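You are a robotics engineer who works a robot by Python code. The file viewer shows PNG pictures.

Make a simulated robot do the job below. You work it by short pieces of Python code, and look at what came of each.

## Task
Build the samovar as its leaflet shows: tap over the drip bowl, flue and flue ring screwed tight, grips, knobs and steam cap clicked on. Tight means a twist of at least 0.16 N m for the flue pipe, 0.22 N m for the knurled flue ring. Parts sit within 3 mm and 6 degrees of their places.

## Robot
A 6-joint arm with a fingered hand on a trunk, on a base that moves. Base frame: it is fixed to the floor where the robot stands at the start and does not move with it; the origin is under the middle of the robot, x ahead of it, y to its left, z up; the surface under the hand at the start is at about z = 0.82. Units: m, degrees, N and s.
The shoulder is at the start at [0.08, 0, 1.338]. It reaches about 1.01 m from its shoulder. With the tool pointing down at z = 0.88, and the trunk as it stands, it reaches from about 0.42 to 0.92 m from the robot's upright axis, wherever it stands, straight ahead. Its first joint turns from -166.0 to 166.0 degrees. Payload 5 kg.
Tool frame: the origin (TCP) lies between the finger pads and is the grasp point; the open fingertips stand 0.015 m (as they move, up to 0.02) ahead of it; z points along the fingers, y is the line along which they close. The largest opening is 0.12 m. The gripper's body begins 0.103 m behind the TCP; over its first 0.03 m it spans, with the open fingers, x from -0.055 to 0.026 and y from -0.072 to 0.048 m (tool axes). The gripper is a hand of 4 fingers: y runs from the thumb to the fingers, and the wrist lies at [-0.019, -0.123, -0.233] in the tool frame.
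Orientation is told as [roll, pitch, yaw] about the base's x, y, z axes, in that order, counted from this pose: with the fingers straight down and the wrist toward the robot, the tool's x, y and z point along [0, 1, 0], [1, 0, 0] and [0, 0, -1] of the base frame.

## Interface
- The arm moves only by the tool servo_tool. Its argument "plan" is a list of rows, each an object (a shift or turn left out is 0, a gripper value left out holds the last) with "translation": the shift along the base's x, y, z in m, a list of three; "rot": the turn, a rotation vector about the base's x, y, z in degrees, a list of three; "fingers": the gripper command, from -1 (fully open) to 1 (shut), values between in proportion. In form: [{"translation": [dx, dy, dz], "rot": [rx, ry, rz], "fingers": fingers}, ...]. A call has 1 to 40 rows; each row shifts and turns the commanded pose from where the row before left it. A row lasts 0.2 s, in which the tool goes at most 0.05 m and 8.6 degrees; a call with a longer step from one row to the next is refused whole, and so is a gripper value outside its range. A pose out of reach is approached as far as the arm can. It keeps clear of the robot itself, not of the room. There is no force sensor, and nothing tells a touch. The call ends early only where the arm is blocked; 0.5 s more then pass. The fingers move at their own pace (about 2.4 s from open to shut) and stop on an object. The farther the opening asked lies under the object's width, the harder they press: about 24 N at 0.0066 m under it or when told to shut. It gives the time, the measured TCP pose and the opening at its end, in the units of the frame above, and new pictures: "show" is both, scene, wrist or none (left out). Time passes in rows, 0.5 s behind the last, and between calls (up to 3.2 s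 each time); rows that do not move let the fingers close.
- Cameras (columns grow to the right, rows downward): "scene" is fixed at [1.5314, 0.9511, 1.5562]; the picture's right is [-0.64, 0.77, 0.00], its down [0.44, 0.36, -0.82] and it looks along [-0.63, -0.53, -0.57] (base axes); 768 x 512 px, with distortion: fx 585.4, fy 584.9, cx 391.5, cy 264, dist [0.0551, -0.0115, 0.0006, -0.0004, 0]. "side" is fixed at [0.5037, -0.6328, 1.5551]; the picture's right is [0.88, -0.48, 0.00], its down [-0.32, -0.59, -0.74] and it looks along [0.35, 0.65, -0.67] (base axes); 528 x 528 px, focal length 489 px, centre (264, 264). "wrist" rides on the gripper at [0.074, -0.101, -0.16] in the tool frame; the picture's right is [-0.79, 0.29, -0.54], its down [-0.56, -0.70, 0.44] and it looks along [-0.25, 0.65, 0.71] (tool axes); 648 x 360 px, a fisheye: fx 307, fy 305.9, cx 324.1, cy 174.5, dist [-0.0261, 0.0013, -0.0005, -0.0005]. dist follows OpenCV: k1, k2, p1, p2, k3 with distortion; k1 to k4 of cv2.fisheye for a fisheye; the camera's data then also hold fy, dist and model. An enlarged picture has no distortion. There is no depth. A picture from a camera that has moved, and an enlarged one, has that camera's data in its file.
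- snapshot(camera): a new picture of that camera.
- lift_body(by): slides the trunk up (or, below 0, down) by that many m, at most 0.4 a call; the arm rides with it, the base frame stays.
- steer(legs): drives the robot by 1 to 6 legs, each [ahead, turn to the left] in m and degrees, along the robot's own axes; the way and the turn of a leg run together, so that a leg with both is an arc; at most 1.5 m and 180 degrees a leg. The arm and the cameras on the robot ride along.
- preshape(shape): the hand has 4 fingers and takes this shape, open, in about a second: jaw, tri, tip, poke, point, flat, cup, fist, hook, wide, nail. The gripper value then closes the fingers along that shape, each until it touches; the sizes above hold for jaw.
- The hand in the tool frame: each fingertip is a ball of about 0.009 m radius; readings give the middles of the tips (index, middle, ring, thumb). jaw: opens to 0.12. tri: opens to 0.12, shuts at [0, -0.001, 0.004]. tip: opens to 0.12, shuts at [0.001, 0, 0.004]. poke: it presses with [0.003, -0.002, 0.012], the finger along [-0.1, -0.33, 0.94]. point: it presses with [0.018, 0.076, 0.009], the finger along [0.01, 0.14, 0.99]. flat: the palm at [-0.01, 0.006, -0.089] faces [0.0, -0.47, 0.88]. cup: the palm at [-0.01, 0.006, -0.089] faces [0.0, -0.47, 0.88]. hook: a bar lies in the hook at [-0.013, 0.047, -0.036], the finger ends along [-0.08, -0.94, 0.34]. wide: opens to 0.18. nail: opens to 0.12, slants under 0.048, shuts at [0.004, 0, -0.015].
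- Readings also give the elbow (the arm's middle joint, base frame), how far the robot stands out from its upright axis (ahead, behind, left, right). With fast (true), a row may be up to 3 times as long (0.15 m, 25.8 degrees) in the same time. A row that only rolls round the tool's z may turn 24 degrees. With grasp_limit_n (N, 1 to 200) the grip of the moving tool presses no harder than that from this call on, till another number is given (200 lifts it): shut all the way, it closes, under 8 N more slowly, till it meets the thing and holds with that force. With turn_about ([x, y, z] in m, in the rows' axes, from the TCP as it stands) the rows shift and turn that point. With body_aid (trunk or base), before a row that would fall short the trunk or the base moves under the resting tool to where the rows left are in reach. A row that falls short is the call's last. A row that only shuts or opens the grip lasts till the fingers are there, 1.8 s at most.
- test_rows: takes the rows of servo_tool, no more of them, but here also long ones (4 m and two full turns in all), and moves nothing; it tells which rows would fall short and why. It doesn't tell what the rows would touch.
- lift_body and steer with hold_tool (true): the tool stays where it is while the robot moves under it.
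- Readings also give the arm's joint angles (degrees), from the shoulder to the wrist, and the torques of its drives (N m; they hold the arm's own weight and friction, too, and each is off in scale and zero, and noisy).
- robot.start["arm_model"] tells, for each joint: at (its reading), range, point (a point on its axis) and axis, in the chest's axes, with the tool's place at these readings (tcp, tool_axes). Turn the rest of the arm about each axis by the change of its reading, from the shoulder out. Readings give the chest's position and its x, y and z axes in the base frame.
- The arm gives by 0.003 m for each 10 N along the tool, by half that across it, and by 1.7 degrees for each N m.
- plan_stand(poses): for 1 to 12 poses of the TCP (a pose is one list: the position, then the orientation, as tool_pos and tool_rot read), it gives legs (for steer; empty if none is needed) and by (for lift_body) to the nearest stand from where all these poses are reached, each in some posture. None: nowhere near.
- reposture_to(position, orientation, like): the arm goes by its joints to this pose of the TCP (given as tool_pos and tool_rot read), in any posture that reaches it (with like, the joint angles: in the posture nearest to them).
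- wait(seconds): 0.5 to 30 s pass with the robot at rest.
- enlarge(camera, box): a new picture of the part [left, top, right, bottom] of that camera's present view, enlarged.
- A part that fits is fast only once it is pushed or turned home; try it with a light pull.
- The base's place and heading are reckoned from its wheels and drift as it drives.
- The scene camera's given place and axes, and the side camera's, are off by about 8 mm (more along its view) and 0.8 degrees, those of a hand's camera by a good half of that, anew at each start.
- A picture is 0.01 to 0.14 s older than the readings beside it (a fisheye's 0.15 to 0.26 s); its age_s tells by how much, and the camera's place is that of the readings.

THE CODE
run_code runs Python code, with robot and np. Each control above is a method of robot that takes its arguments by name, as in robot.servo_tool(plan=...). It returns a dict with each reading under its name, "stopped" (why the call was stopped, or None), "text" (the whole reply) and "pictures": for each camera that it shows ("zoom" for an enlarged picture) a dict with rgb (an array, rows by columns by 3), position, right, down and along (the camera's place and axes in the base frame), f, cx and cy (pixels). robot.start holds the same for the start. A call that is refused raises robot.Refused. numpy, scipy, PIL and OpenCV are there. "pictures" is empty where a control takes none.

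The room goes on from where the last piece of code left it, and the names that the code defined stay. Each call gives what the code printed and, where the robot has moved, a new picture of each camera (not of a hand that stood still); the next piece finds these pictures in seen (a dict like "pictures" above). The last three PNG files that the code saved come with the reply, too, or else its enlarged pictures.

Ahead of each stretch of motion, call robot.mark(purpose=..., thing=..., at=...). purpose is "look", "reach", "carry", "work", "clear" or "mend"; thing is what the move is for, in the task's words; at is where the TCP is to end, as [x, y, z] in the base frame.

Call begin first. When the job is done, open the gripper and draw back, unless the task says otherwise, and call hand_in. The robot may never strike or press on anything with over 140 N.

Request:
begin()

```text
The code runs in /workdir/runs/start0.
t: 0.0
tool_pos: [0.579, 0.4184, 1.1097]
tool_rot: [0.0, -0.1, 0.1]
opening: 0.1196
shape: jaw
fingertips: [[0.0085, 0.0675, 0.004], [-0.0142, 0.0685, 0.0051], [-0.0356, 0.0689, -0.0004], [-0.0002, -0.069, 0.0013]]
joint angles: [-46.6, 46.6, 0.0, 98.5, -28.8, -114.7, 27.3]
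joint torques: [-0.32, 35.17, 1.03, 6.78, -0.67, 1.08, 0.13]
elbow: [0.3033, 0.232, 1.089]
trunk travel left (down, up): [-0.617, 0.223]
robot x, y, heading: [0.0003, 0.0, 0.1]
stands out: [0.671, 0.296, 0.509, 0.338]
chest position: [-0.0007, -0.0006, 1.3384]
chest axes: [[1.0, 0.0, -0.0001], [0.0, 1.0, -0.0002], [0.0001, 0.0002, 1.0]]
at 0 s; pictures: scene, wrist, side
```

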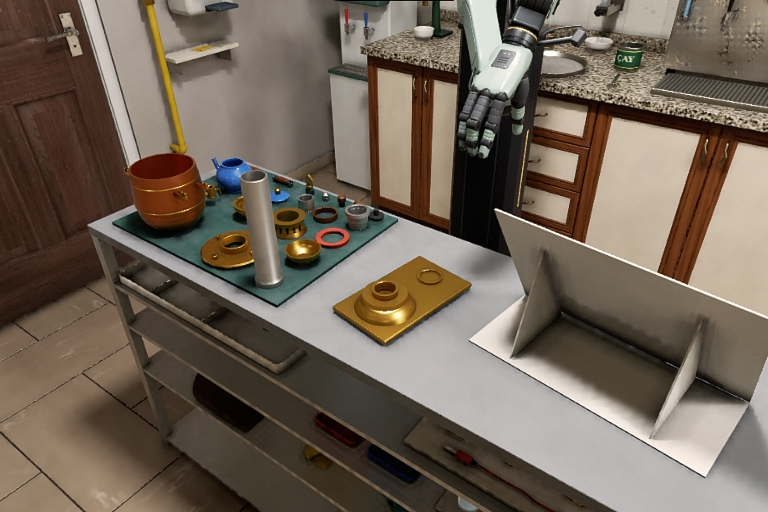

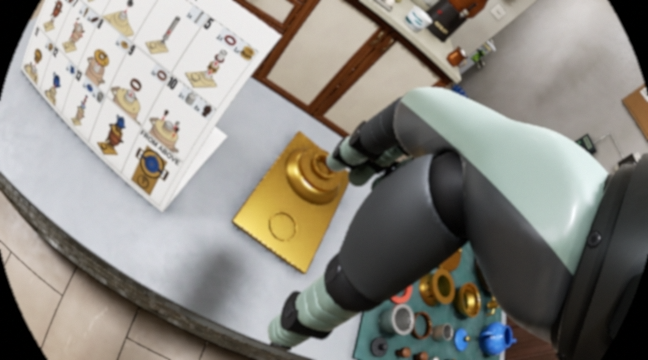

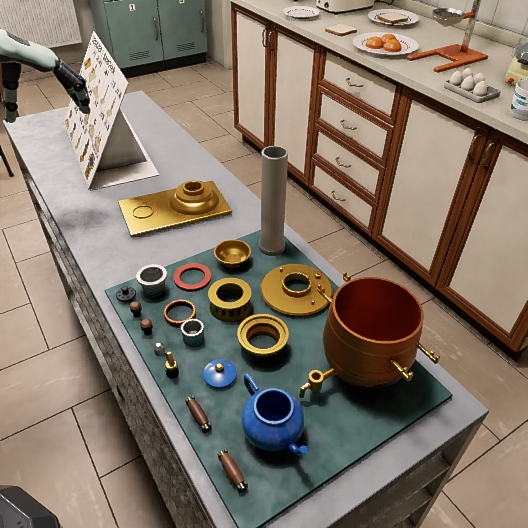

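```python
import json
print({k:(v if k not in('pictures','text') else None) for k,v in robot.start.items()})
for k,p in robot.start['pictures'].items():
    print(k,{a:(b if a!='rgb' else b.shape) for a,b in p.items()})
r=robot.enlarge(camera='wrist',box=[10,0,290,220])
print({a:(b if a!='rgb' else b.shape) for a,b in r['pictures']['zoom'].items()})
r=robot.enlarge(camera='side',box=[50,20,170,200])
```

```text
{'stopped': None, 'text': None, 't': 0.0, 'tool_pos': [0.579, 0.4184, 1.1097], 'tool_rot': [0.0, -0.1, 0.1], 'opening': 0.1196, 'shape': 'jaw', 'fingertips': [[0.0085, 0.0675, 0.004], [-0.0142, 0.0685, 0.0051], [-0.0356, 0.0689, -0.0004], [-0.0002, -0.069, 0.0013]], 'joint angles': [-46.6, 46.6, 0.0, 98.5, -28.8, -114.7, 27.3], 'joint torques': [-0.32, 35.17, 1.03, 6.78, -0.67, 1.08, 0.13], 'elbow': [0.3033, 0.232, 1.089], 'trunk travel left (down, up)': [-0.617, 0.223], 'robot x, y, heading': [0.0003, 0.0, 0.1], 'stands out': [0.671, 0.296, 0.509, 0.338], 'chest position': [-0.0007, -0.0006, 1.3384], 'chest axes': [[1.0, 0.0, -0.0001], [0.0, 1.0, -0.0002], [0.0001, 0.0002, 1.0]], 'pictures': None, 'arm_model': {'at': [-46.65, 46.57, 0.0, 98.52, -28.79, -114.74, 27.29], 'range': [[-164.0, 164.0], [-66.0, 124.0], [0.0, 0.0], [2.0, 147.0], [-164.0, 164.0], [-115.0, 115.0], [-172.0, 172.0]], 'point': [[0.0799, -0.0002, 0.1051], [0.0799, -0.0002, 0.0001], [0.1408, 0.0643, -0.0839], [0.3011, 0.2342, -0.2516], [0.3656, 0.3025, -0.1846], [0.4564, 0.3986, 0.005], [0.4985, 0.3987, -0.0509]], 'axis': [[0.0001, 0.0002, -1.0], [0.7272, -0.6865, 0.0], [0.0, 0.0, 0.0], [0.7272, -0.6865, 0.0], [0.3928, 0.416, 0.8202], [0.3662, -0.8888, 0.2755], [0.6018, 0.0004, -0.7986]], 'slides': [False, False, False, False, False, False, False], 'tcp': [0.5793, 0.4182, -0.228], 'tool_axes':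 [[0.0, 1.0, 0.0005], [1.0, 0.0, 0.0], [0.0, 0.0005, -1.0]]}}
scene {'position': array([1.5314, 0.9511, 1.5562]), 'right': array([-0.6389,  0.7693,  0.    ]), 'down': array([ 0.4366,  0.3626, -0.8233]), 'along': array([-0.6334, -0.526 , -0.5675]), 'f': 585.4, 'cx': 391.5, 'cy': 264.0, 'fy': 584.9, 'dist': array([ 0.0551, -0.0115,  0.0006, -0.0004,  0.    ]), 'model': 'radial', 'age_s': 0.043, 'rgb': (512, 768, 3)}
wrist {'position': array([0.4779, 0.4916, 1.2682]), 'right': array([ 0.2887, -0.7897,  0.5413]), 'down': array([-0.6995, -0.56  , -0.444 ]), 'along': array([ 0.6539, -0.2505, -0.714 ]), 'f': 307.0, 'cx': 324.1, 'cy': 174.5, 'fy': 305.9, 'dist': array([-0.0261,  0.0013, -0.0005, -0.0005]), 'model': 'fisheye', 'age_s': 0.241, 'rgb': (360, 648, 3)}
side {'position': array([ 0.5037, -0.6328,  1.5551]), 'right': array([ 0.8794, -0.476 ,  0.    ]), 'down': array([-0.3192, -0.5897, -0.7419]), 'along': array([ 0.3532,  0.6525, -0.6705]), 'f': 489.3, 'cx': 264.0, 'cy': 264.0, 'age_s': 0.03, 'rgb': (528, 528, 3)}
{'position': array([0.4779, 0.4916, 1.2682]), 'right': array([ 0.2887, -0.7897,  0.5413]), 'down': array([-0.6995, -0.56  , -0.444 ]), 'along': array([ 0.6539, -0.2505, -0.714 ]), 'f': 269.5, 'cx': 577.8, 'cy': 577.8, 'age_s': 0.241, 'rgb': (648, 648, 3)}
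at 0 s; pictures: 002_zoom.png, 003_zoom.png
```

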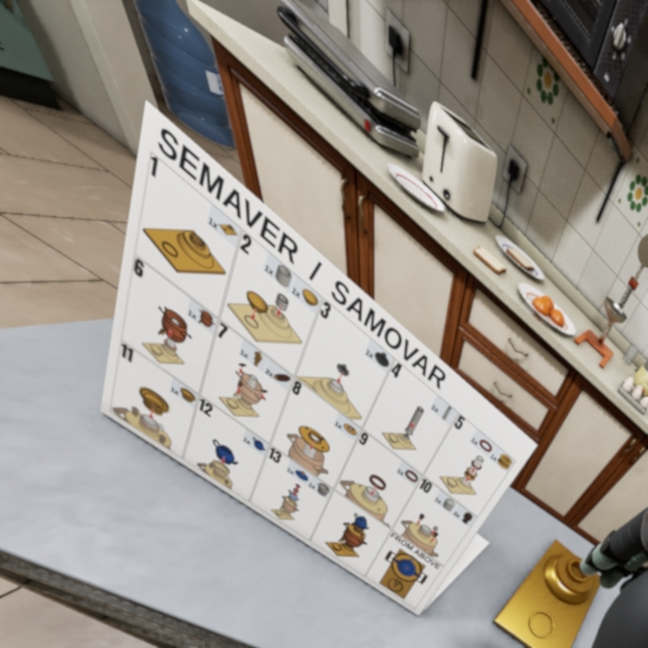

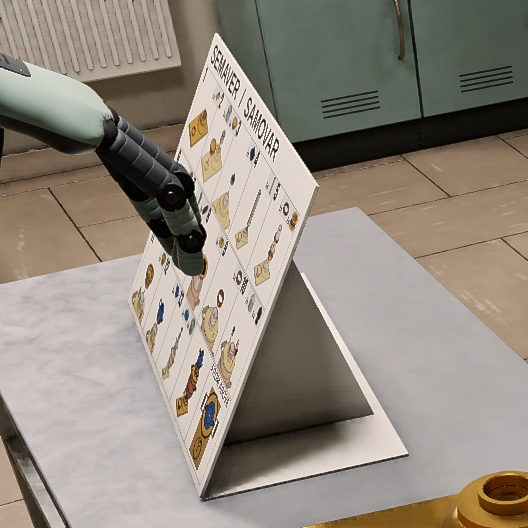

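```python
import cv2
from PIL import Image
def zoom(cam,box):
    return robot.enlarge(camera=cam,box=[int(b) for b in box])['pictures']['zoom']
def save(img,name):
    Image.fromarray(np.ascontiguousarray(img).astype(np.uint8)).save(name)
z1=zoom('wrist',[20,0,130,110])
z2=zoom('wrist',[100,0,210,110])
z3=zoom('wrist',[170,0,280,110])
for z in (z1,z2,z3): print({a:(b if a!='rgb' else b.shape) for a,b in z.items()})
```

```text
{'position': array([0.4779, 0.4916, 1.2682]), 'right': array([ 0.2887, -0.7897,  0.5413]), 'down': array([-0.6995, -0.56  , -0.444 ]), 'along': array([ 0.6539, -0.2505, -0.714 ]), 'f': 342.6, 'cx': 734.4, 'cy': 734.4, 'age_s': 0.241, 'rgb': (648, 648, 3)}
{'position': array([0.4779, 0.4916, 1.2682]), 'right': array([ 0.2887, -0.7897,  0.5413]), 'down': array([-0.6995, -0.56  , -0.444 ]), 'along': array([ 0.6539, -0.2505, -0.714 ]), 'f': 926.2, 'cx': 1016.5, 'cy': 825.8, 'age_s': 0.241, 'rgb': (648, 648, 3)}
{'position': array([0.4779, 0.4916, 1.2682]), 'right': array([ 0.2887, -0.7897,  0.5413]), 'down': array([-0.6995, -0.56  , -0.444 ]), 'along': array([ 0.6539, -0.2505, -0.714 ]), 'f': 1260.2, 'cx': 821.2, 'cy': 919.7, 'age_s': 0.241, 'rgb': (648, 648, 3)}
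at 0 s; pictures: 004_zoom.png, 005_zoom.png, 006_zoom.png
```

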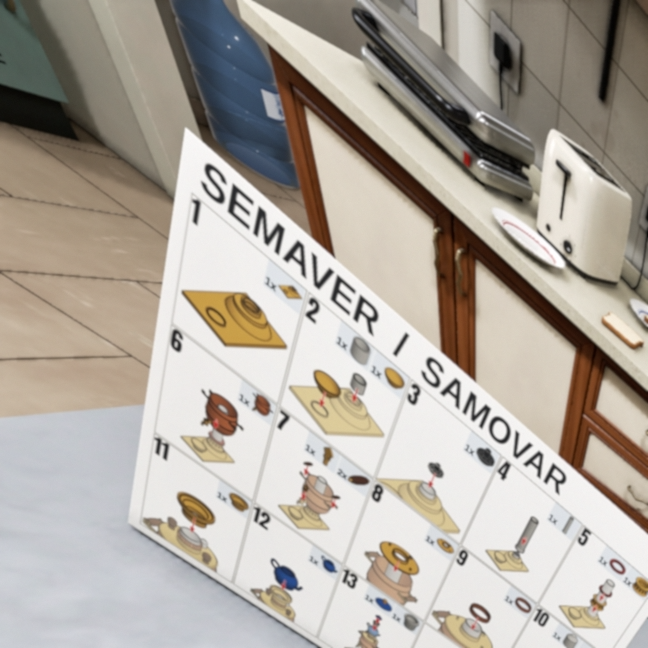

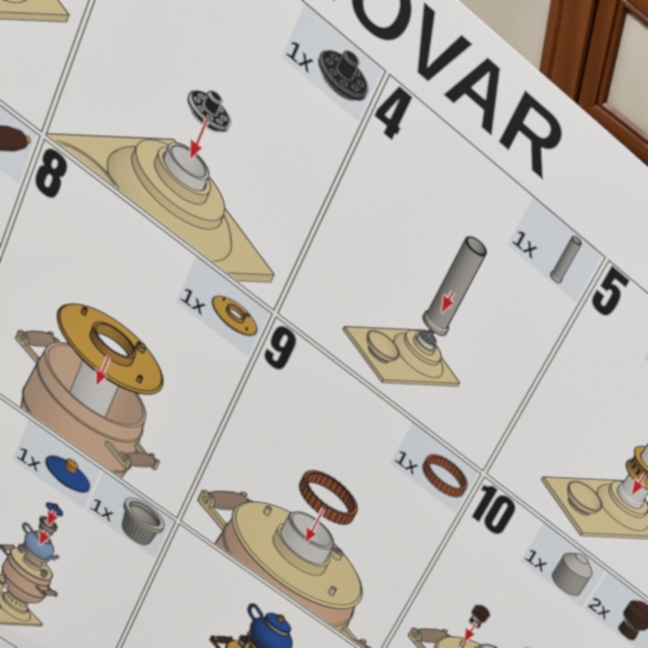

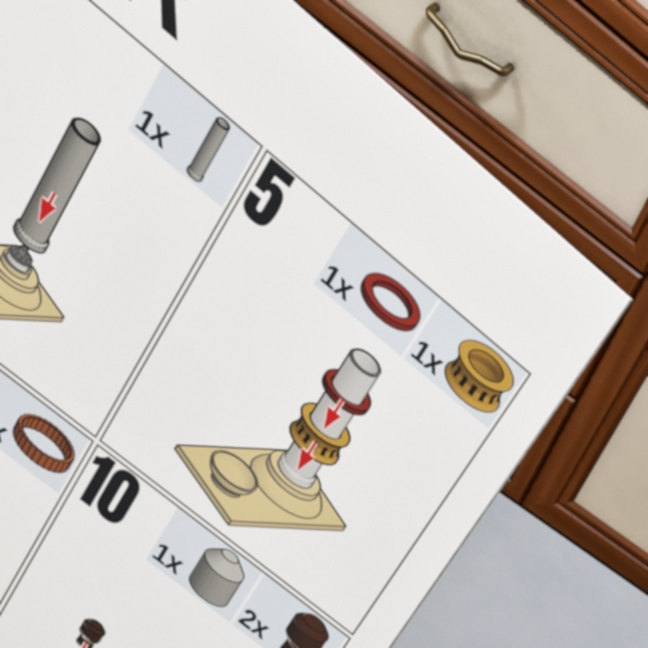

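```python
def norm_pts(z,pts):
    pts=np.array(pts,float); return np.c_[(pts[:,0]-z['cx'])/z['f'],(pts[:,1]-z['cy'])/z['f']]
z0=dict(f=269.5,cx=577.8,cy=577.8)
cn=norm_pts(z0,[(147,101),(535,449),(418,613),(101,411)])
W,H=3000,1950
Hm=cv2.getPerspectiveTransform(np.float32([[0,0],[W,0],[W,H],[0,H]]),np.float32(cn))
def fish(n):
    r=np.hypot(n[...,0],n[...,1]);th=np.arctan(r);d=[-0.0261,0.0013,-0.0005,-0.0005]
    td=th*(1+d[0]*th**2+d[1]*th**4+d[2]*th**6+d[3]*th**8)
    s=td/np.maximum(r,1e-9)
    return np.stack([n[...,0]*s*307+324.1,n[...,1]*s*305.9+174.5],-1)
mos=np.zeros((H,W,3),np.uint8)
for i in range(5):
  for j in range(3):
    x0,x1=i*W//5,(i+1)*W//5; y0,y1=[(0,820),(820,1370),(1370,H)][j]
    X,Y=np.meshgrid(np.arange(x0,x1),np.arange(y0,y1))
    P=np.stack([X,Y,np.ones_like(X)],-1)@Hm.T; n=P[...,:2]/P[...,2:]
    uv=fish(n); 
    b=[max(0,uv[...,0].min()-2),max(0,uv[...,1].min()-2),uv[...,0].max()+2,max(12,uv[...,1].max()+2)]
    try:
        z=zoom('wrist',b)
    except Exception as e:
        print(i,j,b,e);continue
    mx=(n[...,0]*z['f']+z['cx']).astype(np.float32);my=(n[...,1]*z['f']+z['cy']).astype(np.float32)
    mos[y0:y1,x0:x1]=cv2.remap(z['rgb'],mx,my,cv2.INTER_CUBIC)
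    print(i,j,np.round(b),z['f'])
save(cv2.resize(mos,(1500,975),interpolation=cv2.INTER_AREA),'leaf.png')
```

```text
0 0 [ 51.   0. 117.  12.] 952.4
0 1 [32.  0. 75. 48.] 423.0
0 2 [18. 24. 55. 93.] 372.0
1 0 [ 71.   0. 147.  25.] 1030.1
1 1 [ 51.   0. 100.  73.] 1000.3
1 2 [ 36.  44.  79. 118.] 1179.2
2 0 [ 97.   0. 184.  52.] 1084.0
2 1 [ 75.  21. 133. 101.] 1239.6
2 2 [ 59.  69. 109. 147.] 1449.0
3 0 [129.   0. 229.  85.] 1160.3
3 1 [105.  48. 173. 134.] 1525.2
3 2 [ 87.  98. 145. 179.] 1737.0
4 0 [169.   0. 281. 122.] 1161.3
4 1 [141.  81. 220. 170.] 1799.5
4 2 [121. 131. 188. 212.] 1981.4
at 0 s; pictures: leaf.png
```

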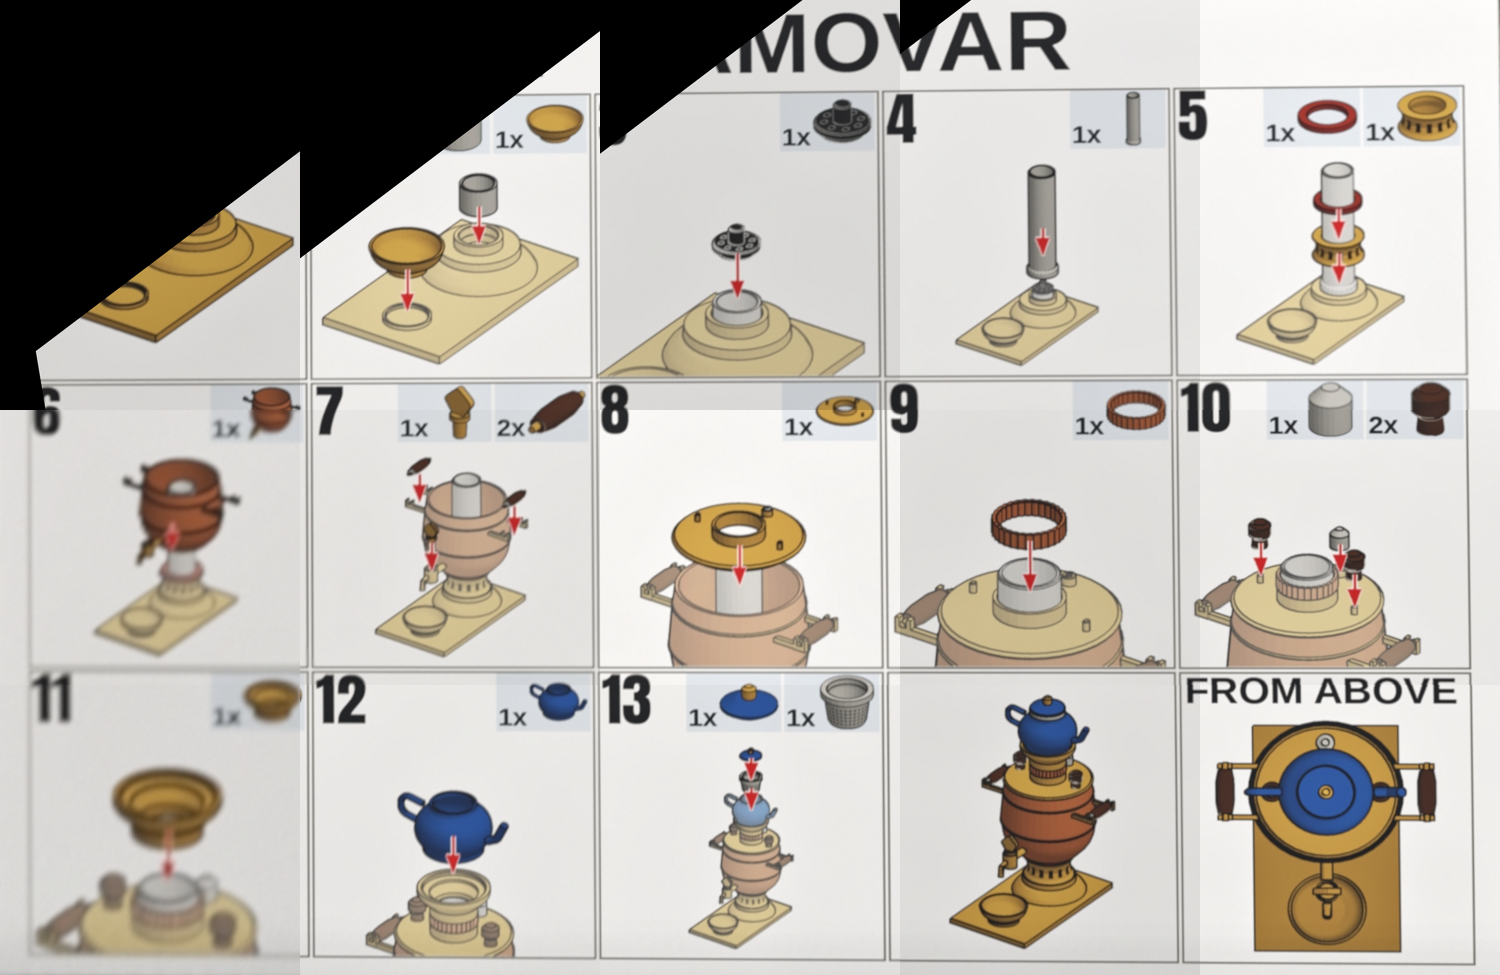

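```python
save(mos[750:1950,600:1800],'leafA.png')
save(mos[750:1950,1800:3000],'leafB.png')
save(mos[150:780,900:3000],'leafC.png')
```

```text
at 0 s; pictures: leafA.png, leafB.png
```

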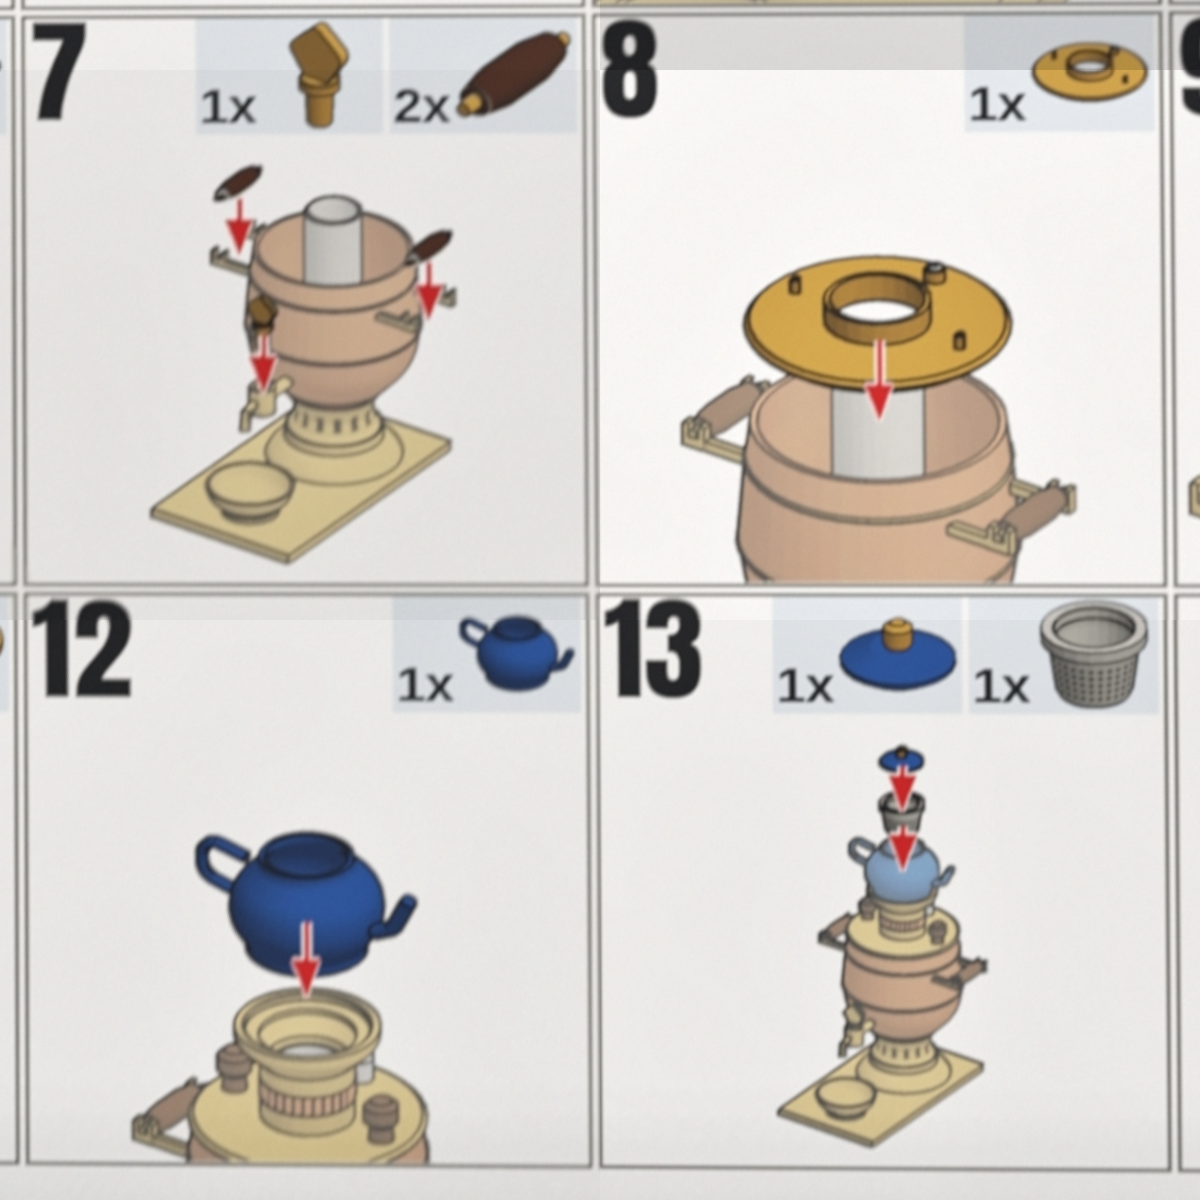

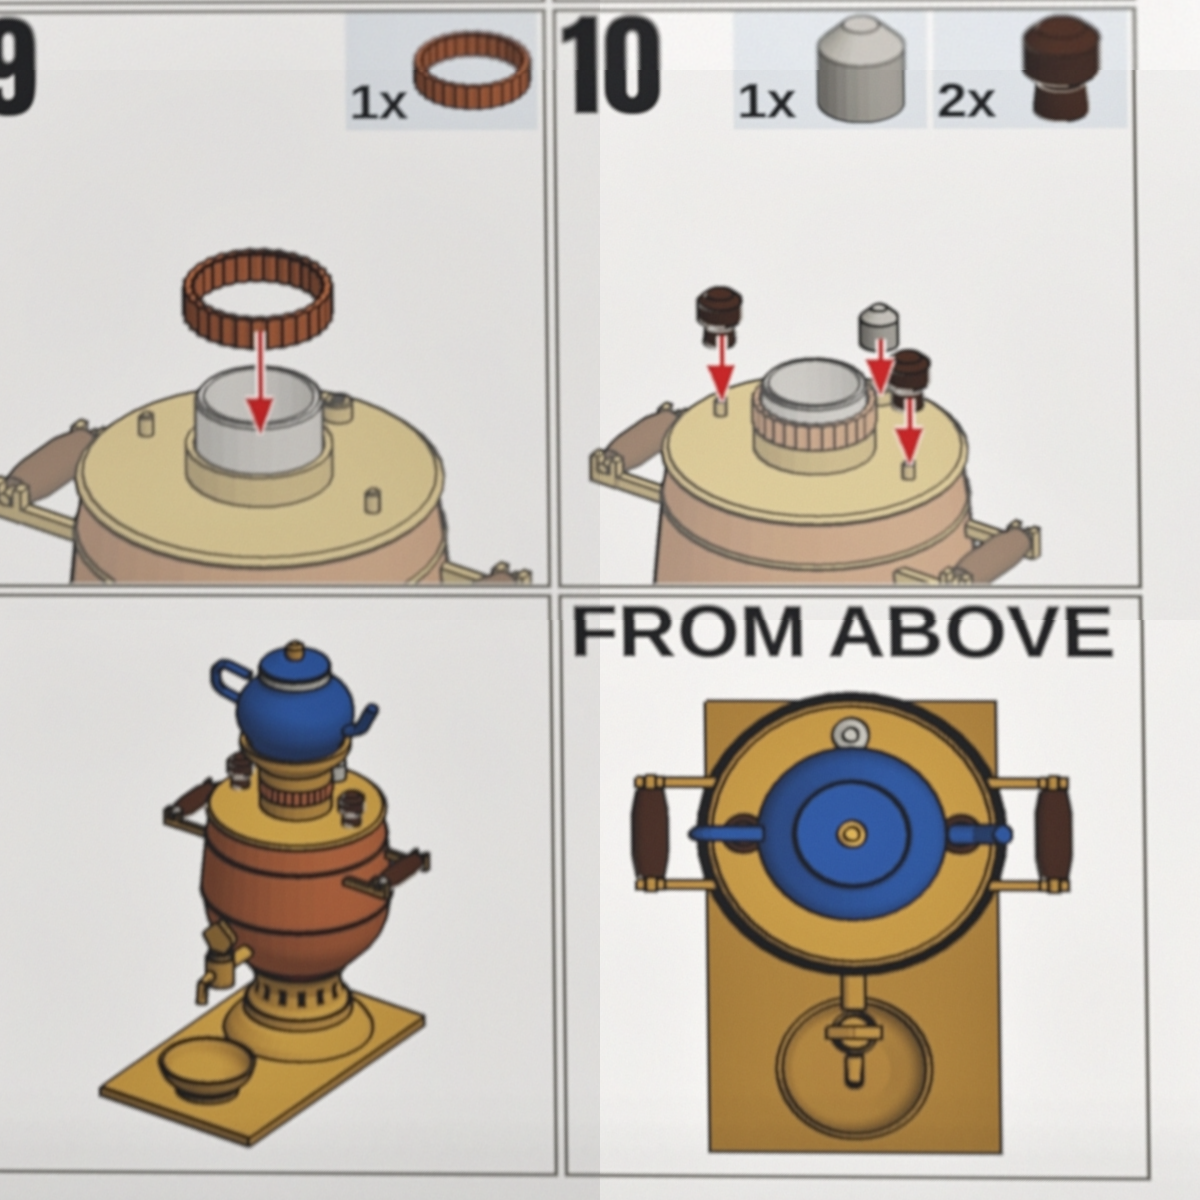

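```python
za=zoom('side',[100,230,270,400])
zb=zoom('side',[170,340,340,510])
zc=zoom('side',[280,240,460,420])
```

```text
at 0 s; pictures: 022_zoom.png, 023_zoom.png, 024_zoom.png
```

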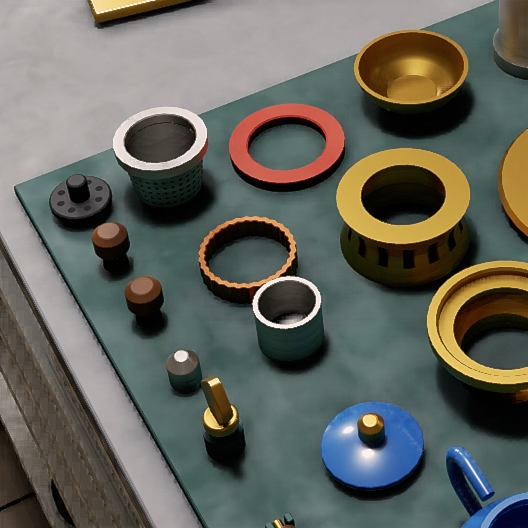

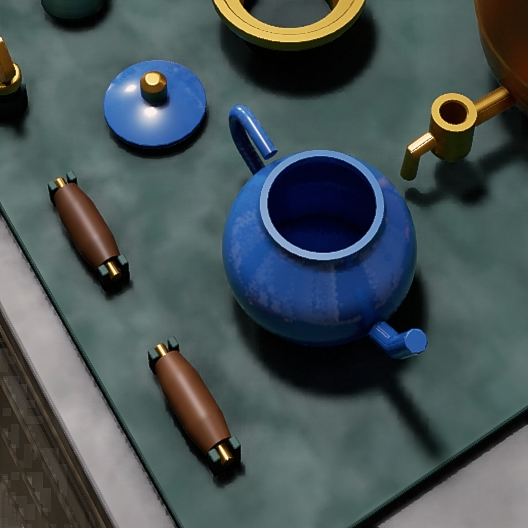

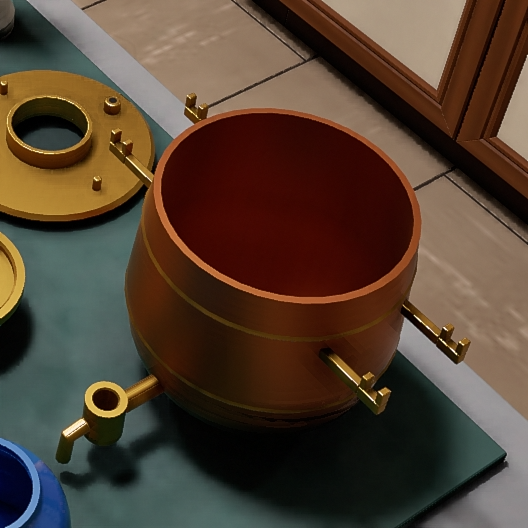

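```python
sa=zoom('scene',[265,160,400,270])
sb=zoom('scene',[115,135,295,275])
sc=zoom('scene',[325,240,480,355])
```

```text
at 0 s; pictures: 025_zoom.png, 026_zoom.png, 027_zoom.png
```

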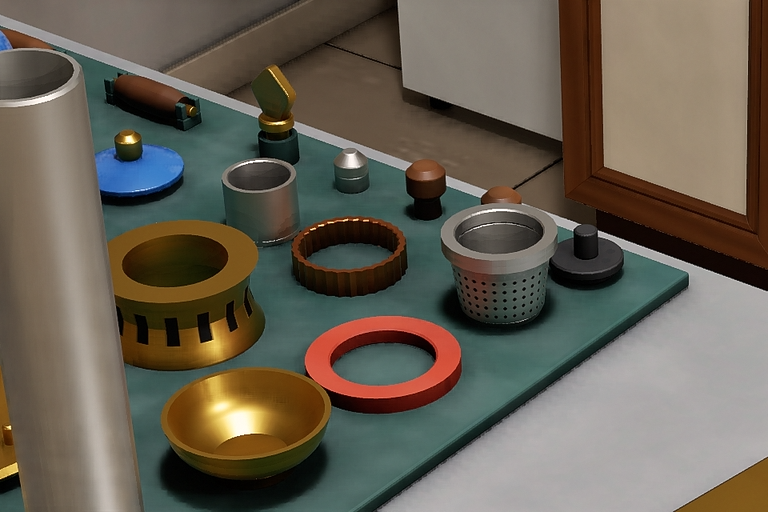

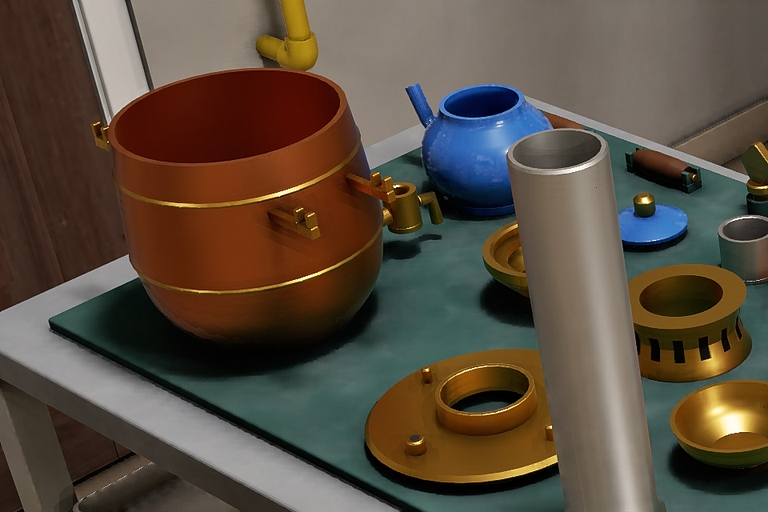

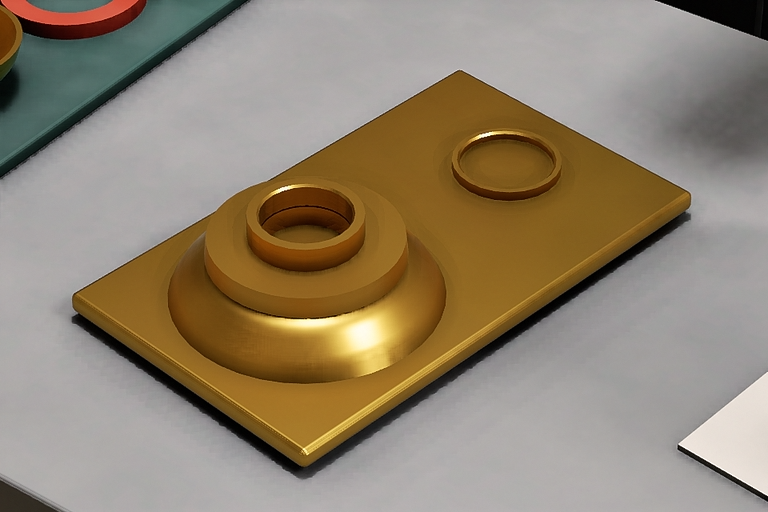

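```python
import time, pickle
from scipy.spatial.transform import Rotation as Rot
from scipy.optimize import least_squares
from scipy import ndimage as ndi
np.set_printoptions(precision=4,suppress=True,linewidth=160)
CAM0={k:{a:b for a,b in p.items() if a!='rgb'} for k,p in robot.start['pictures'].items()}
def dist_px(cam,n):
    c=CAM0[cam]
    if cam=='side': return np.stack([n[...,0]*c['f']+c['cx'],n[...,1]*c['f']+c['cy']],-1)
    if cam=='wrist': return fish(n)
    k1,k2,p1,p2,k3=c['dist'];x=n[...,0];y=n[...,1];r2=x*x+y*y;s=1+k1*r2+k2*r2*r2
    xd=x*s+2*p1*x*y+p2*(r2+2*x*x);yd=y*s+p1*(r2+2*y*y)+2*p2*x*y
    return np.stack([xd*c['f']+c['cx'],yd*c['fy']+c['cy']],-1)
for cam,box in (('side',[100,230,188,318]),('side',[101,231,189,319]),('side',[300,300,388,388]),('scene',[265,160,393,245]),('scene',[115,135,243,220])):
    t=time.time();z=zoom(cam,box);print(box,z['f'],z['cx'],z['cy'],z['rgb'].shape,time.time()-t)
import os;print(os.listdir('.')[-10:], os.cpu_count())
```

```text
[100, 230, 188, 318] 2936.1 984.0 204.0 (528, 528, 3) 0.9163107872009277
[101, 231, 189, 319] 2936.1 978.0 198.0 (528, 528, 3) 0.5509631633758545
[300, 300, 388, 388] 2936.1 -216.0 -216.0 (528, 528, 3) 0.50559401512146
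[265, 160, 393, 245] 3523.6 759.0 625.9 (512, 768, 3) 1.0211572647094727
[115, 135, 243, 220] 3532.6 1653.6 774.8 (512, 768, 3) 0.9977371692657471
['.link', 'leaf.png', '.new', '.mark', '.shown', 'leafB.png', 'printed.txt', 'leafC.png', 'pics', 'leafA.png'] 2
at 0 s; pictures: 030_zoom.png, 031_zoom.png, 032_zoom.png
```

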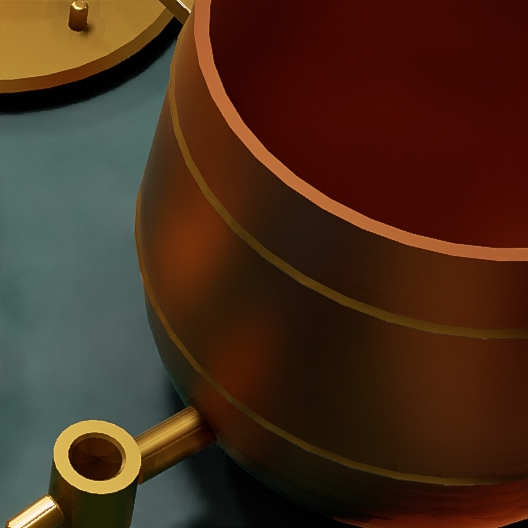

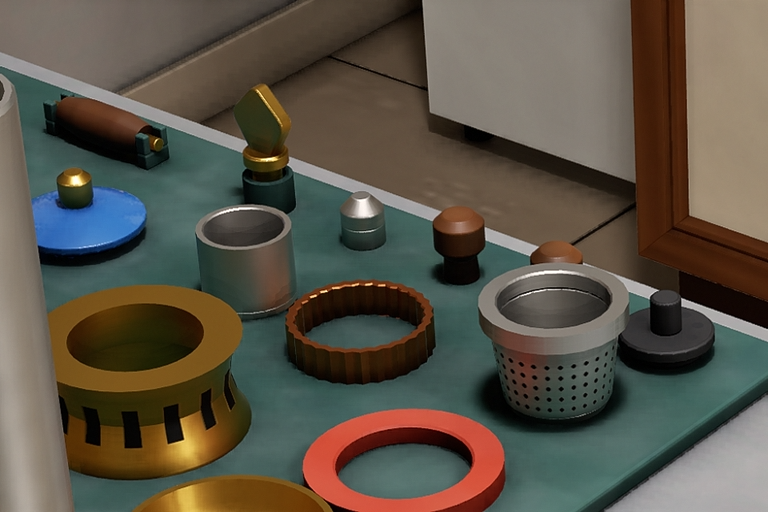

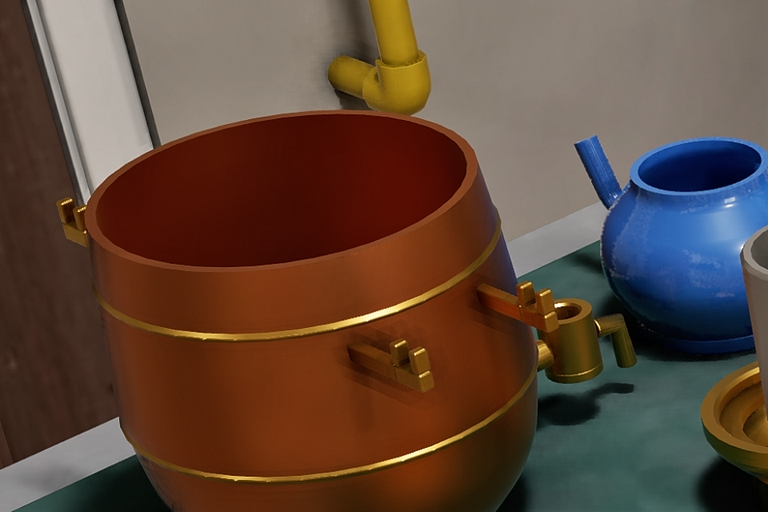

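```python
def undist_px(cam,uv):
    c=CAM0[cam];uv=np.array(uv,float)
    n=np.stack([(uv[...,0]-c['cx'])/c['f'],(uv[...,1]-c['cy'])/c.get('fy',c['f'])],-1)
    if cam=='wrist':
        td=np.hypot(n[...,0],n[...,1]);th=td.copy();d=[-0.0261,0.0013,-0.0005,-0.0005]
        for _ in range(30): th=td/(1+d[0]*th**2+d[1]*th**4+d[2]*th**6+d[3]*th**8)
        return n*(np.tan(th)/np.maximum(td,1e-9))[...,None]
    for _ in range(20): n=n+(uv-dist_px(cam,n))/c['f']
    return n
def mosaic(cam,box):
    tw,th={'side':(88,88),'scene':(128,85)}[cam]; Wd,Hd={'side':(528,528),'scene':(768,512)}[cam]
    F=CAM0[cam]['f']*6
    cs=undist_px(cam,[[box[0],box[1]],[box[2],box[3]]])
    cx=-np.round(cs[0,0]*F);cy=-np.round(cs[0,1]*F);w=int(cs[1,0]*F+cx);h=int(cs[1,1]*F+cy)
    acc=np.zeros((h,w,3),np.float32);wt=np.zeros((h,w),np.float32)
    nx=max(1,int(np.ceil((box[2]-box[0]-tw)/(tw-12)))+1);ny=max(1,int(np.ceil((box[3]-box[1]-th)/(th-12)))+1)
    X,Y=np.meshgrid((np.arange(w)+.5-cx)/F,(np.arange(h)+.5-cy)/F)
    for x in np.linspace(box[0],max(box[0],box[2]-tw),nx):
        for y in np.linspace(box[1],max(box[1],box[3]-th),ny):
            x=int(min(x,Wd-tw));y=int(min(y,Hd-th))
            z=zoom(cam,[x,y,x+tw,y+th]);hh,ww=z['rgb'].shape[:2]
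            mx=(X*z['f']+z['cx']-.5).astype(np.float32);my=(Y*z['f']+z['cy']-.5).astype(np.float32)
            k=np.clip(np.minimum(np.minimum(mx,ww-1-mx),np.minimum(my,hh-1-my))+.5,0,60)
            acc+=cv2.remap(z['rgb'],mx,my,cv2.INTER_CUBIC,borderMode=cv2.BORDER_REPLICATE)*k[...,None];wt+=k
    return dict(cam=cam,rgb=np.clip(acc/np.maximum(wt,1e-6)[...,None],0,255).astype(np.uint8),f=F,cx=cx,cy=cy)
t=time.time()
M0={'side':mosaic('side',[0,70,500,528]),'scene':mosaic('scene',[80,130,540,370])}
MH0=mosaic('scene',[440,0,568,170]); MH0s=mosaic('side',[0,20,100,130])
print(time.time()-t,[ (m['rgb'].shape,m['cx'],m['cy']) for m in M0.values()])
pickle.dump((M0,MH0,MH0s),open('M0.pkl','wb'))
save(MH0['rgb'],'a.png')
```

```text
130.08074736595154 [((2748, 3000, 3), np.float64(1584.0), np.float64(1164.0)), ((1425, 2724, 3), np.float64(1838.0), np.float64(792.0))]
at 0 s; pictures: a.png
```

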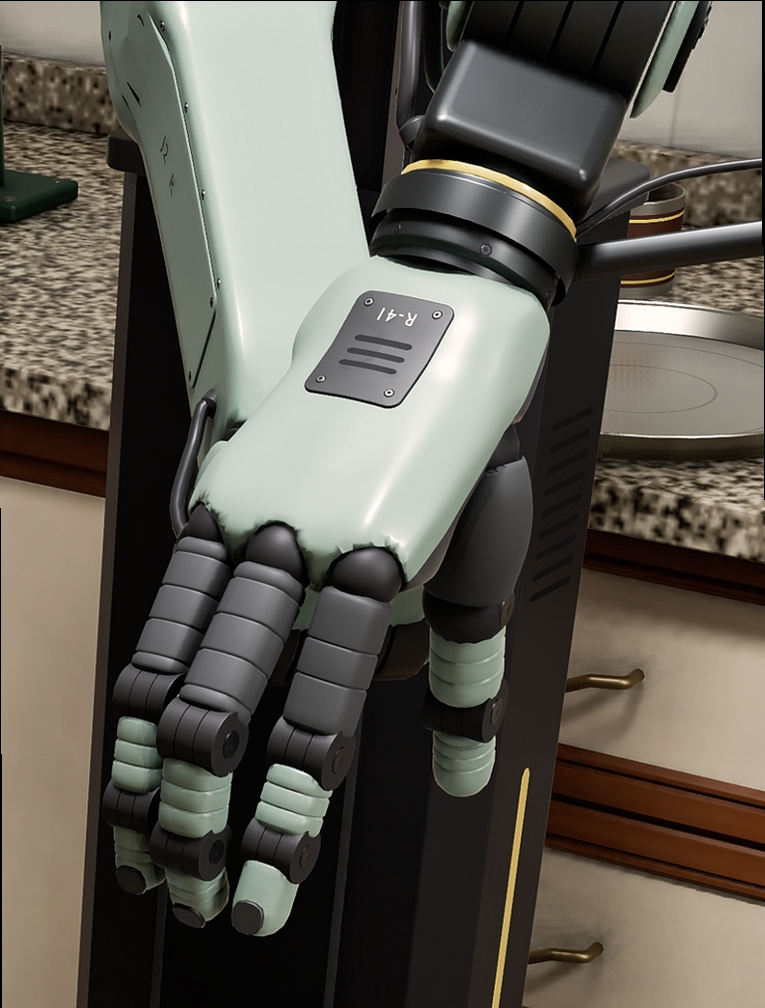

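```python
def camR(p): 
    R=np.array([p['right'],p['down'],p['along']]).T
    U,_,Vt=np.linalg.svd(R);return U@Vt
CP0={k:(np.array(CAM0[k]['position']),camR(CAM0[k])) for k in ('side','scene')}
CP=dict(CP0)
def pose_of(z):
    return z['pose'] if 'pose' in z else CP[z['cam']]
def proj(z,P,pose=None):
    c,R=pose or pose_of(z);q=(np.asarray(P,float)-c)@R
    return np.stack([q[...,0]/q[...,2]*z['f']+z['cx'],q[...,1]/q[...,2]*z['f']+z['cy']],-1)
def ray(z,uv):
    c,R=pose_of(z);d=R@np.array([(uv[0]-z['cx'])/z['f'],(uv[1]-z['cy'])/z['f'],1]);return c,d/np.linalg.norm(d)
def tri(*obs):
    A=np.zeros((3,3));b=np.zeros(3);rs=[ray(z,uv) for z,uv in obs]
    for c,d in rs: M=np.eye(3)-np.outer(d,d);A+=M;b+=M@c
    P=np.linalg.solve(A,b);return P,max(np.linalg.norm(np.cross(P-c,d)) for c,d in rs)
def onz(z,uv,h):
    c,d=ray(z,uv);return c+d*(h-c[2])/d[2]
for z in (za,zb,zc): z['cam']='side'
for z in (sa,sb,sc): z['cam']='scene'
sf=dict(cam='side',f=489.3,cx=264,cy=264)
rough={}
for n,o1,o2 in [('strainer',(za,(160,141)),(sa,(499,231))),('gasket',(za,(287,143)),(sa,(383,357))),('bowl',(za,(411,67)),(sa,(246,412))),
 ('collar',(za,(403,194)),(sa,(177,263))),('ring',(za,(248,253)),(sa,(349,245))),('cup',(za,(287,302)),(sa,(260,174))),('cap',(za,(181,356)),(sa,(350,151))),
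 ('knobA',(za,(143,285)),(sa,(425,165))),('knobB',(za,(110,230)),(sa,(501,191))),('grate',(za,(77,180)),(sa,(585,229))),('tlid',(za,(371,420)),(sa,(127,135))),
 ('body',(zc,(287,205)),(sb,(228,116))),('teapot',(zb,(321,205)),(sb,(481,102))),('lid',(zc,(49,123)),(sb,(485,388))),('flue',(sf,(274,152)),(sb,(558,150))),
 ('socket',(sf,(193,187)),(sc,(306,208))),('seat',(sf,(143,212)),(sc,(506,160))),('key',(za,(210,380)),(sa,(272,66))),('gripA',(zb,(89,228)),(sa,(152,100))),('tap',(zc,(105,398)),(sb,(400,190)))]:
    P,e=tri(o1,o2);rough[n]=P;print(n,P,round(e,4),round(np.hypot(*P[:2]),3))
save(M0['side']['rgb'][350:1350,600:1850],'a.png')
```

```text
strainer [0.6458 0.1098 0.8727] 0.0004 0.655
gasket [0.7296 0.1064 0.8359] 0.0004 0.737
bowl [0.8293 0.1158 0.8569] 0.0006 0.837
collar [ 0.7662 -0.0023  0.8657] 0.0016 0.766
ring [0.6673 0.0195 0.8409] 0.0012 0.668
cup [ 0.6682 -0.0462  0.8609] 0.002 0.67
cap [ 0.6013 -0.0451  0.8484] 0.0013 0.603
knobA [0.5982 0.0103 0.8572] 0.0011 0.598
knobB [0.5945 0.0632 0.8581] 0.0009 0.598
grate [0.5904 0.12   0.854 ] 0.0001 0.602
tlid [ 0.6776 -0.1442  0.8558] 0.0024 0.693
body [ 0.9148 -0.2489  0.9733] 0.0039 0.948
teapot [ 0.7065 -0.2808  0.8985] 0.0034 0.76
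lid [ 0.9045 -0.0296  0.8537] 0.0018 0.905
flue [0.9325 0.1198 1.071 ] 0.0009 0.94
socket [0.8413 0.3623 0.878 ] 0.0006 0.916
seat [0.7102 0.3755 0.8377] 0.0013 0.803
key [ 0.6048 -0.0992  0.885 ] 0.001 0.613
gripA [ 0.6127 -0.2004  0.8343] 0.0026 0.645
tap [ 0.8026 -0.2524  0.8754] 0.0039 0.841
at 0 s; pictures: a.png
```

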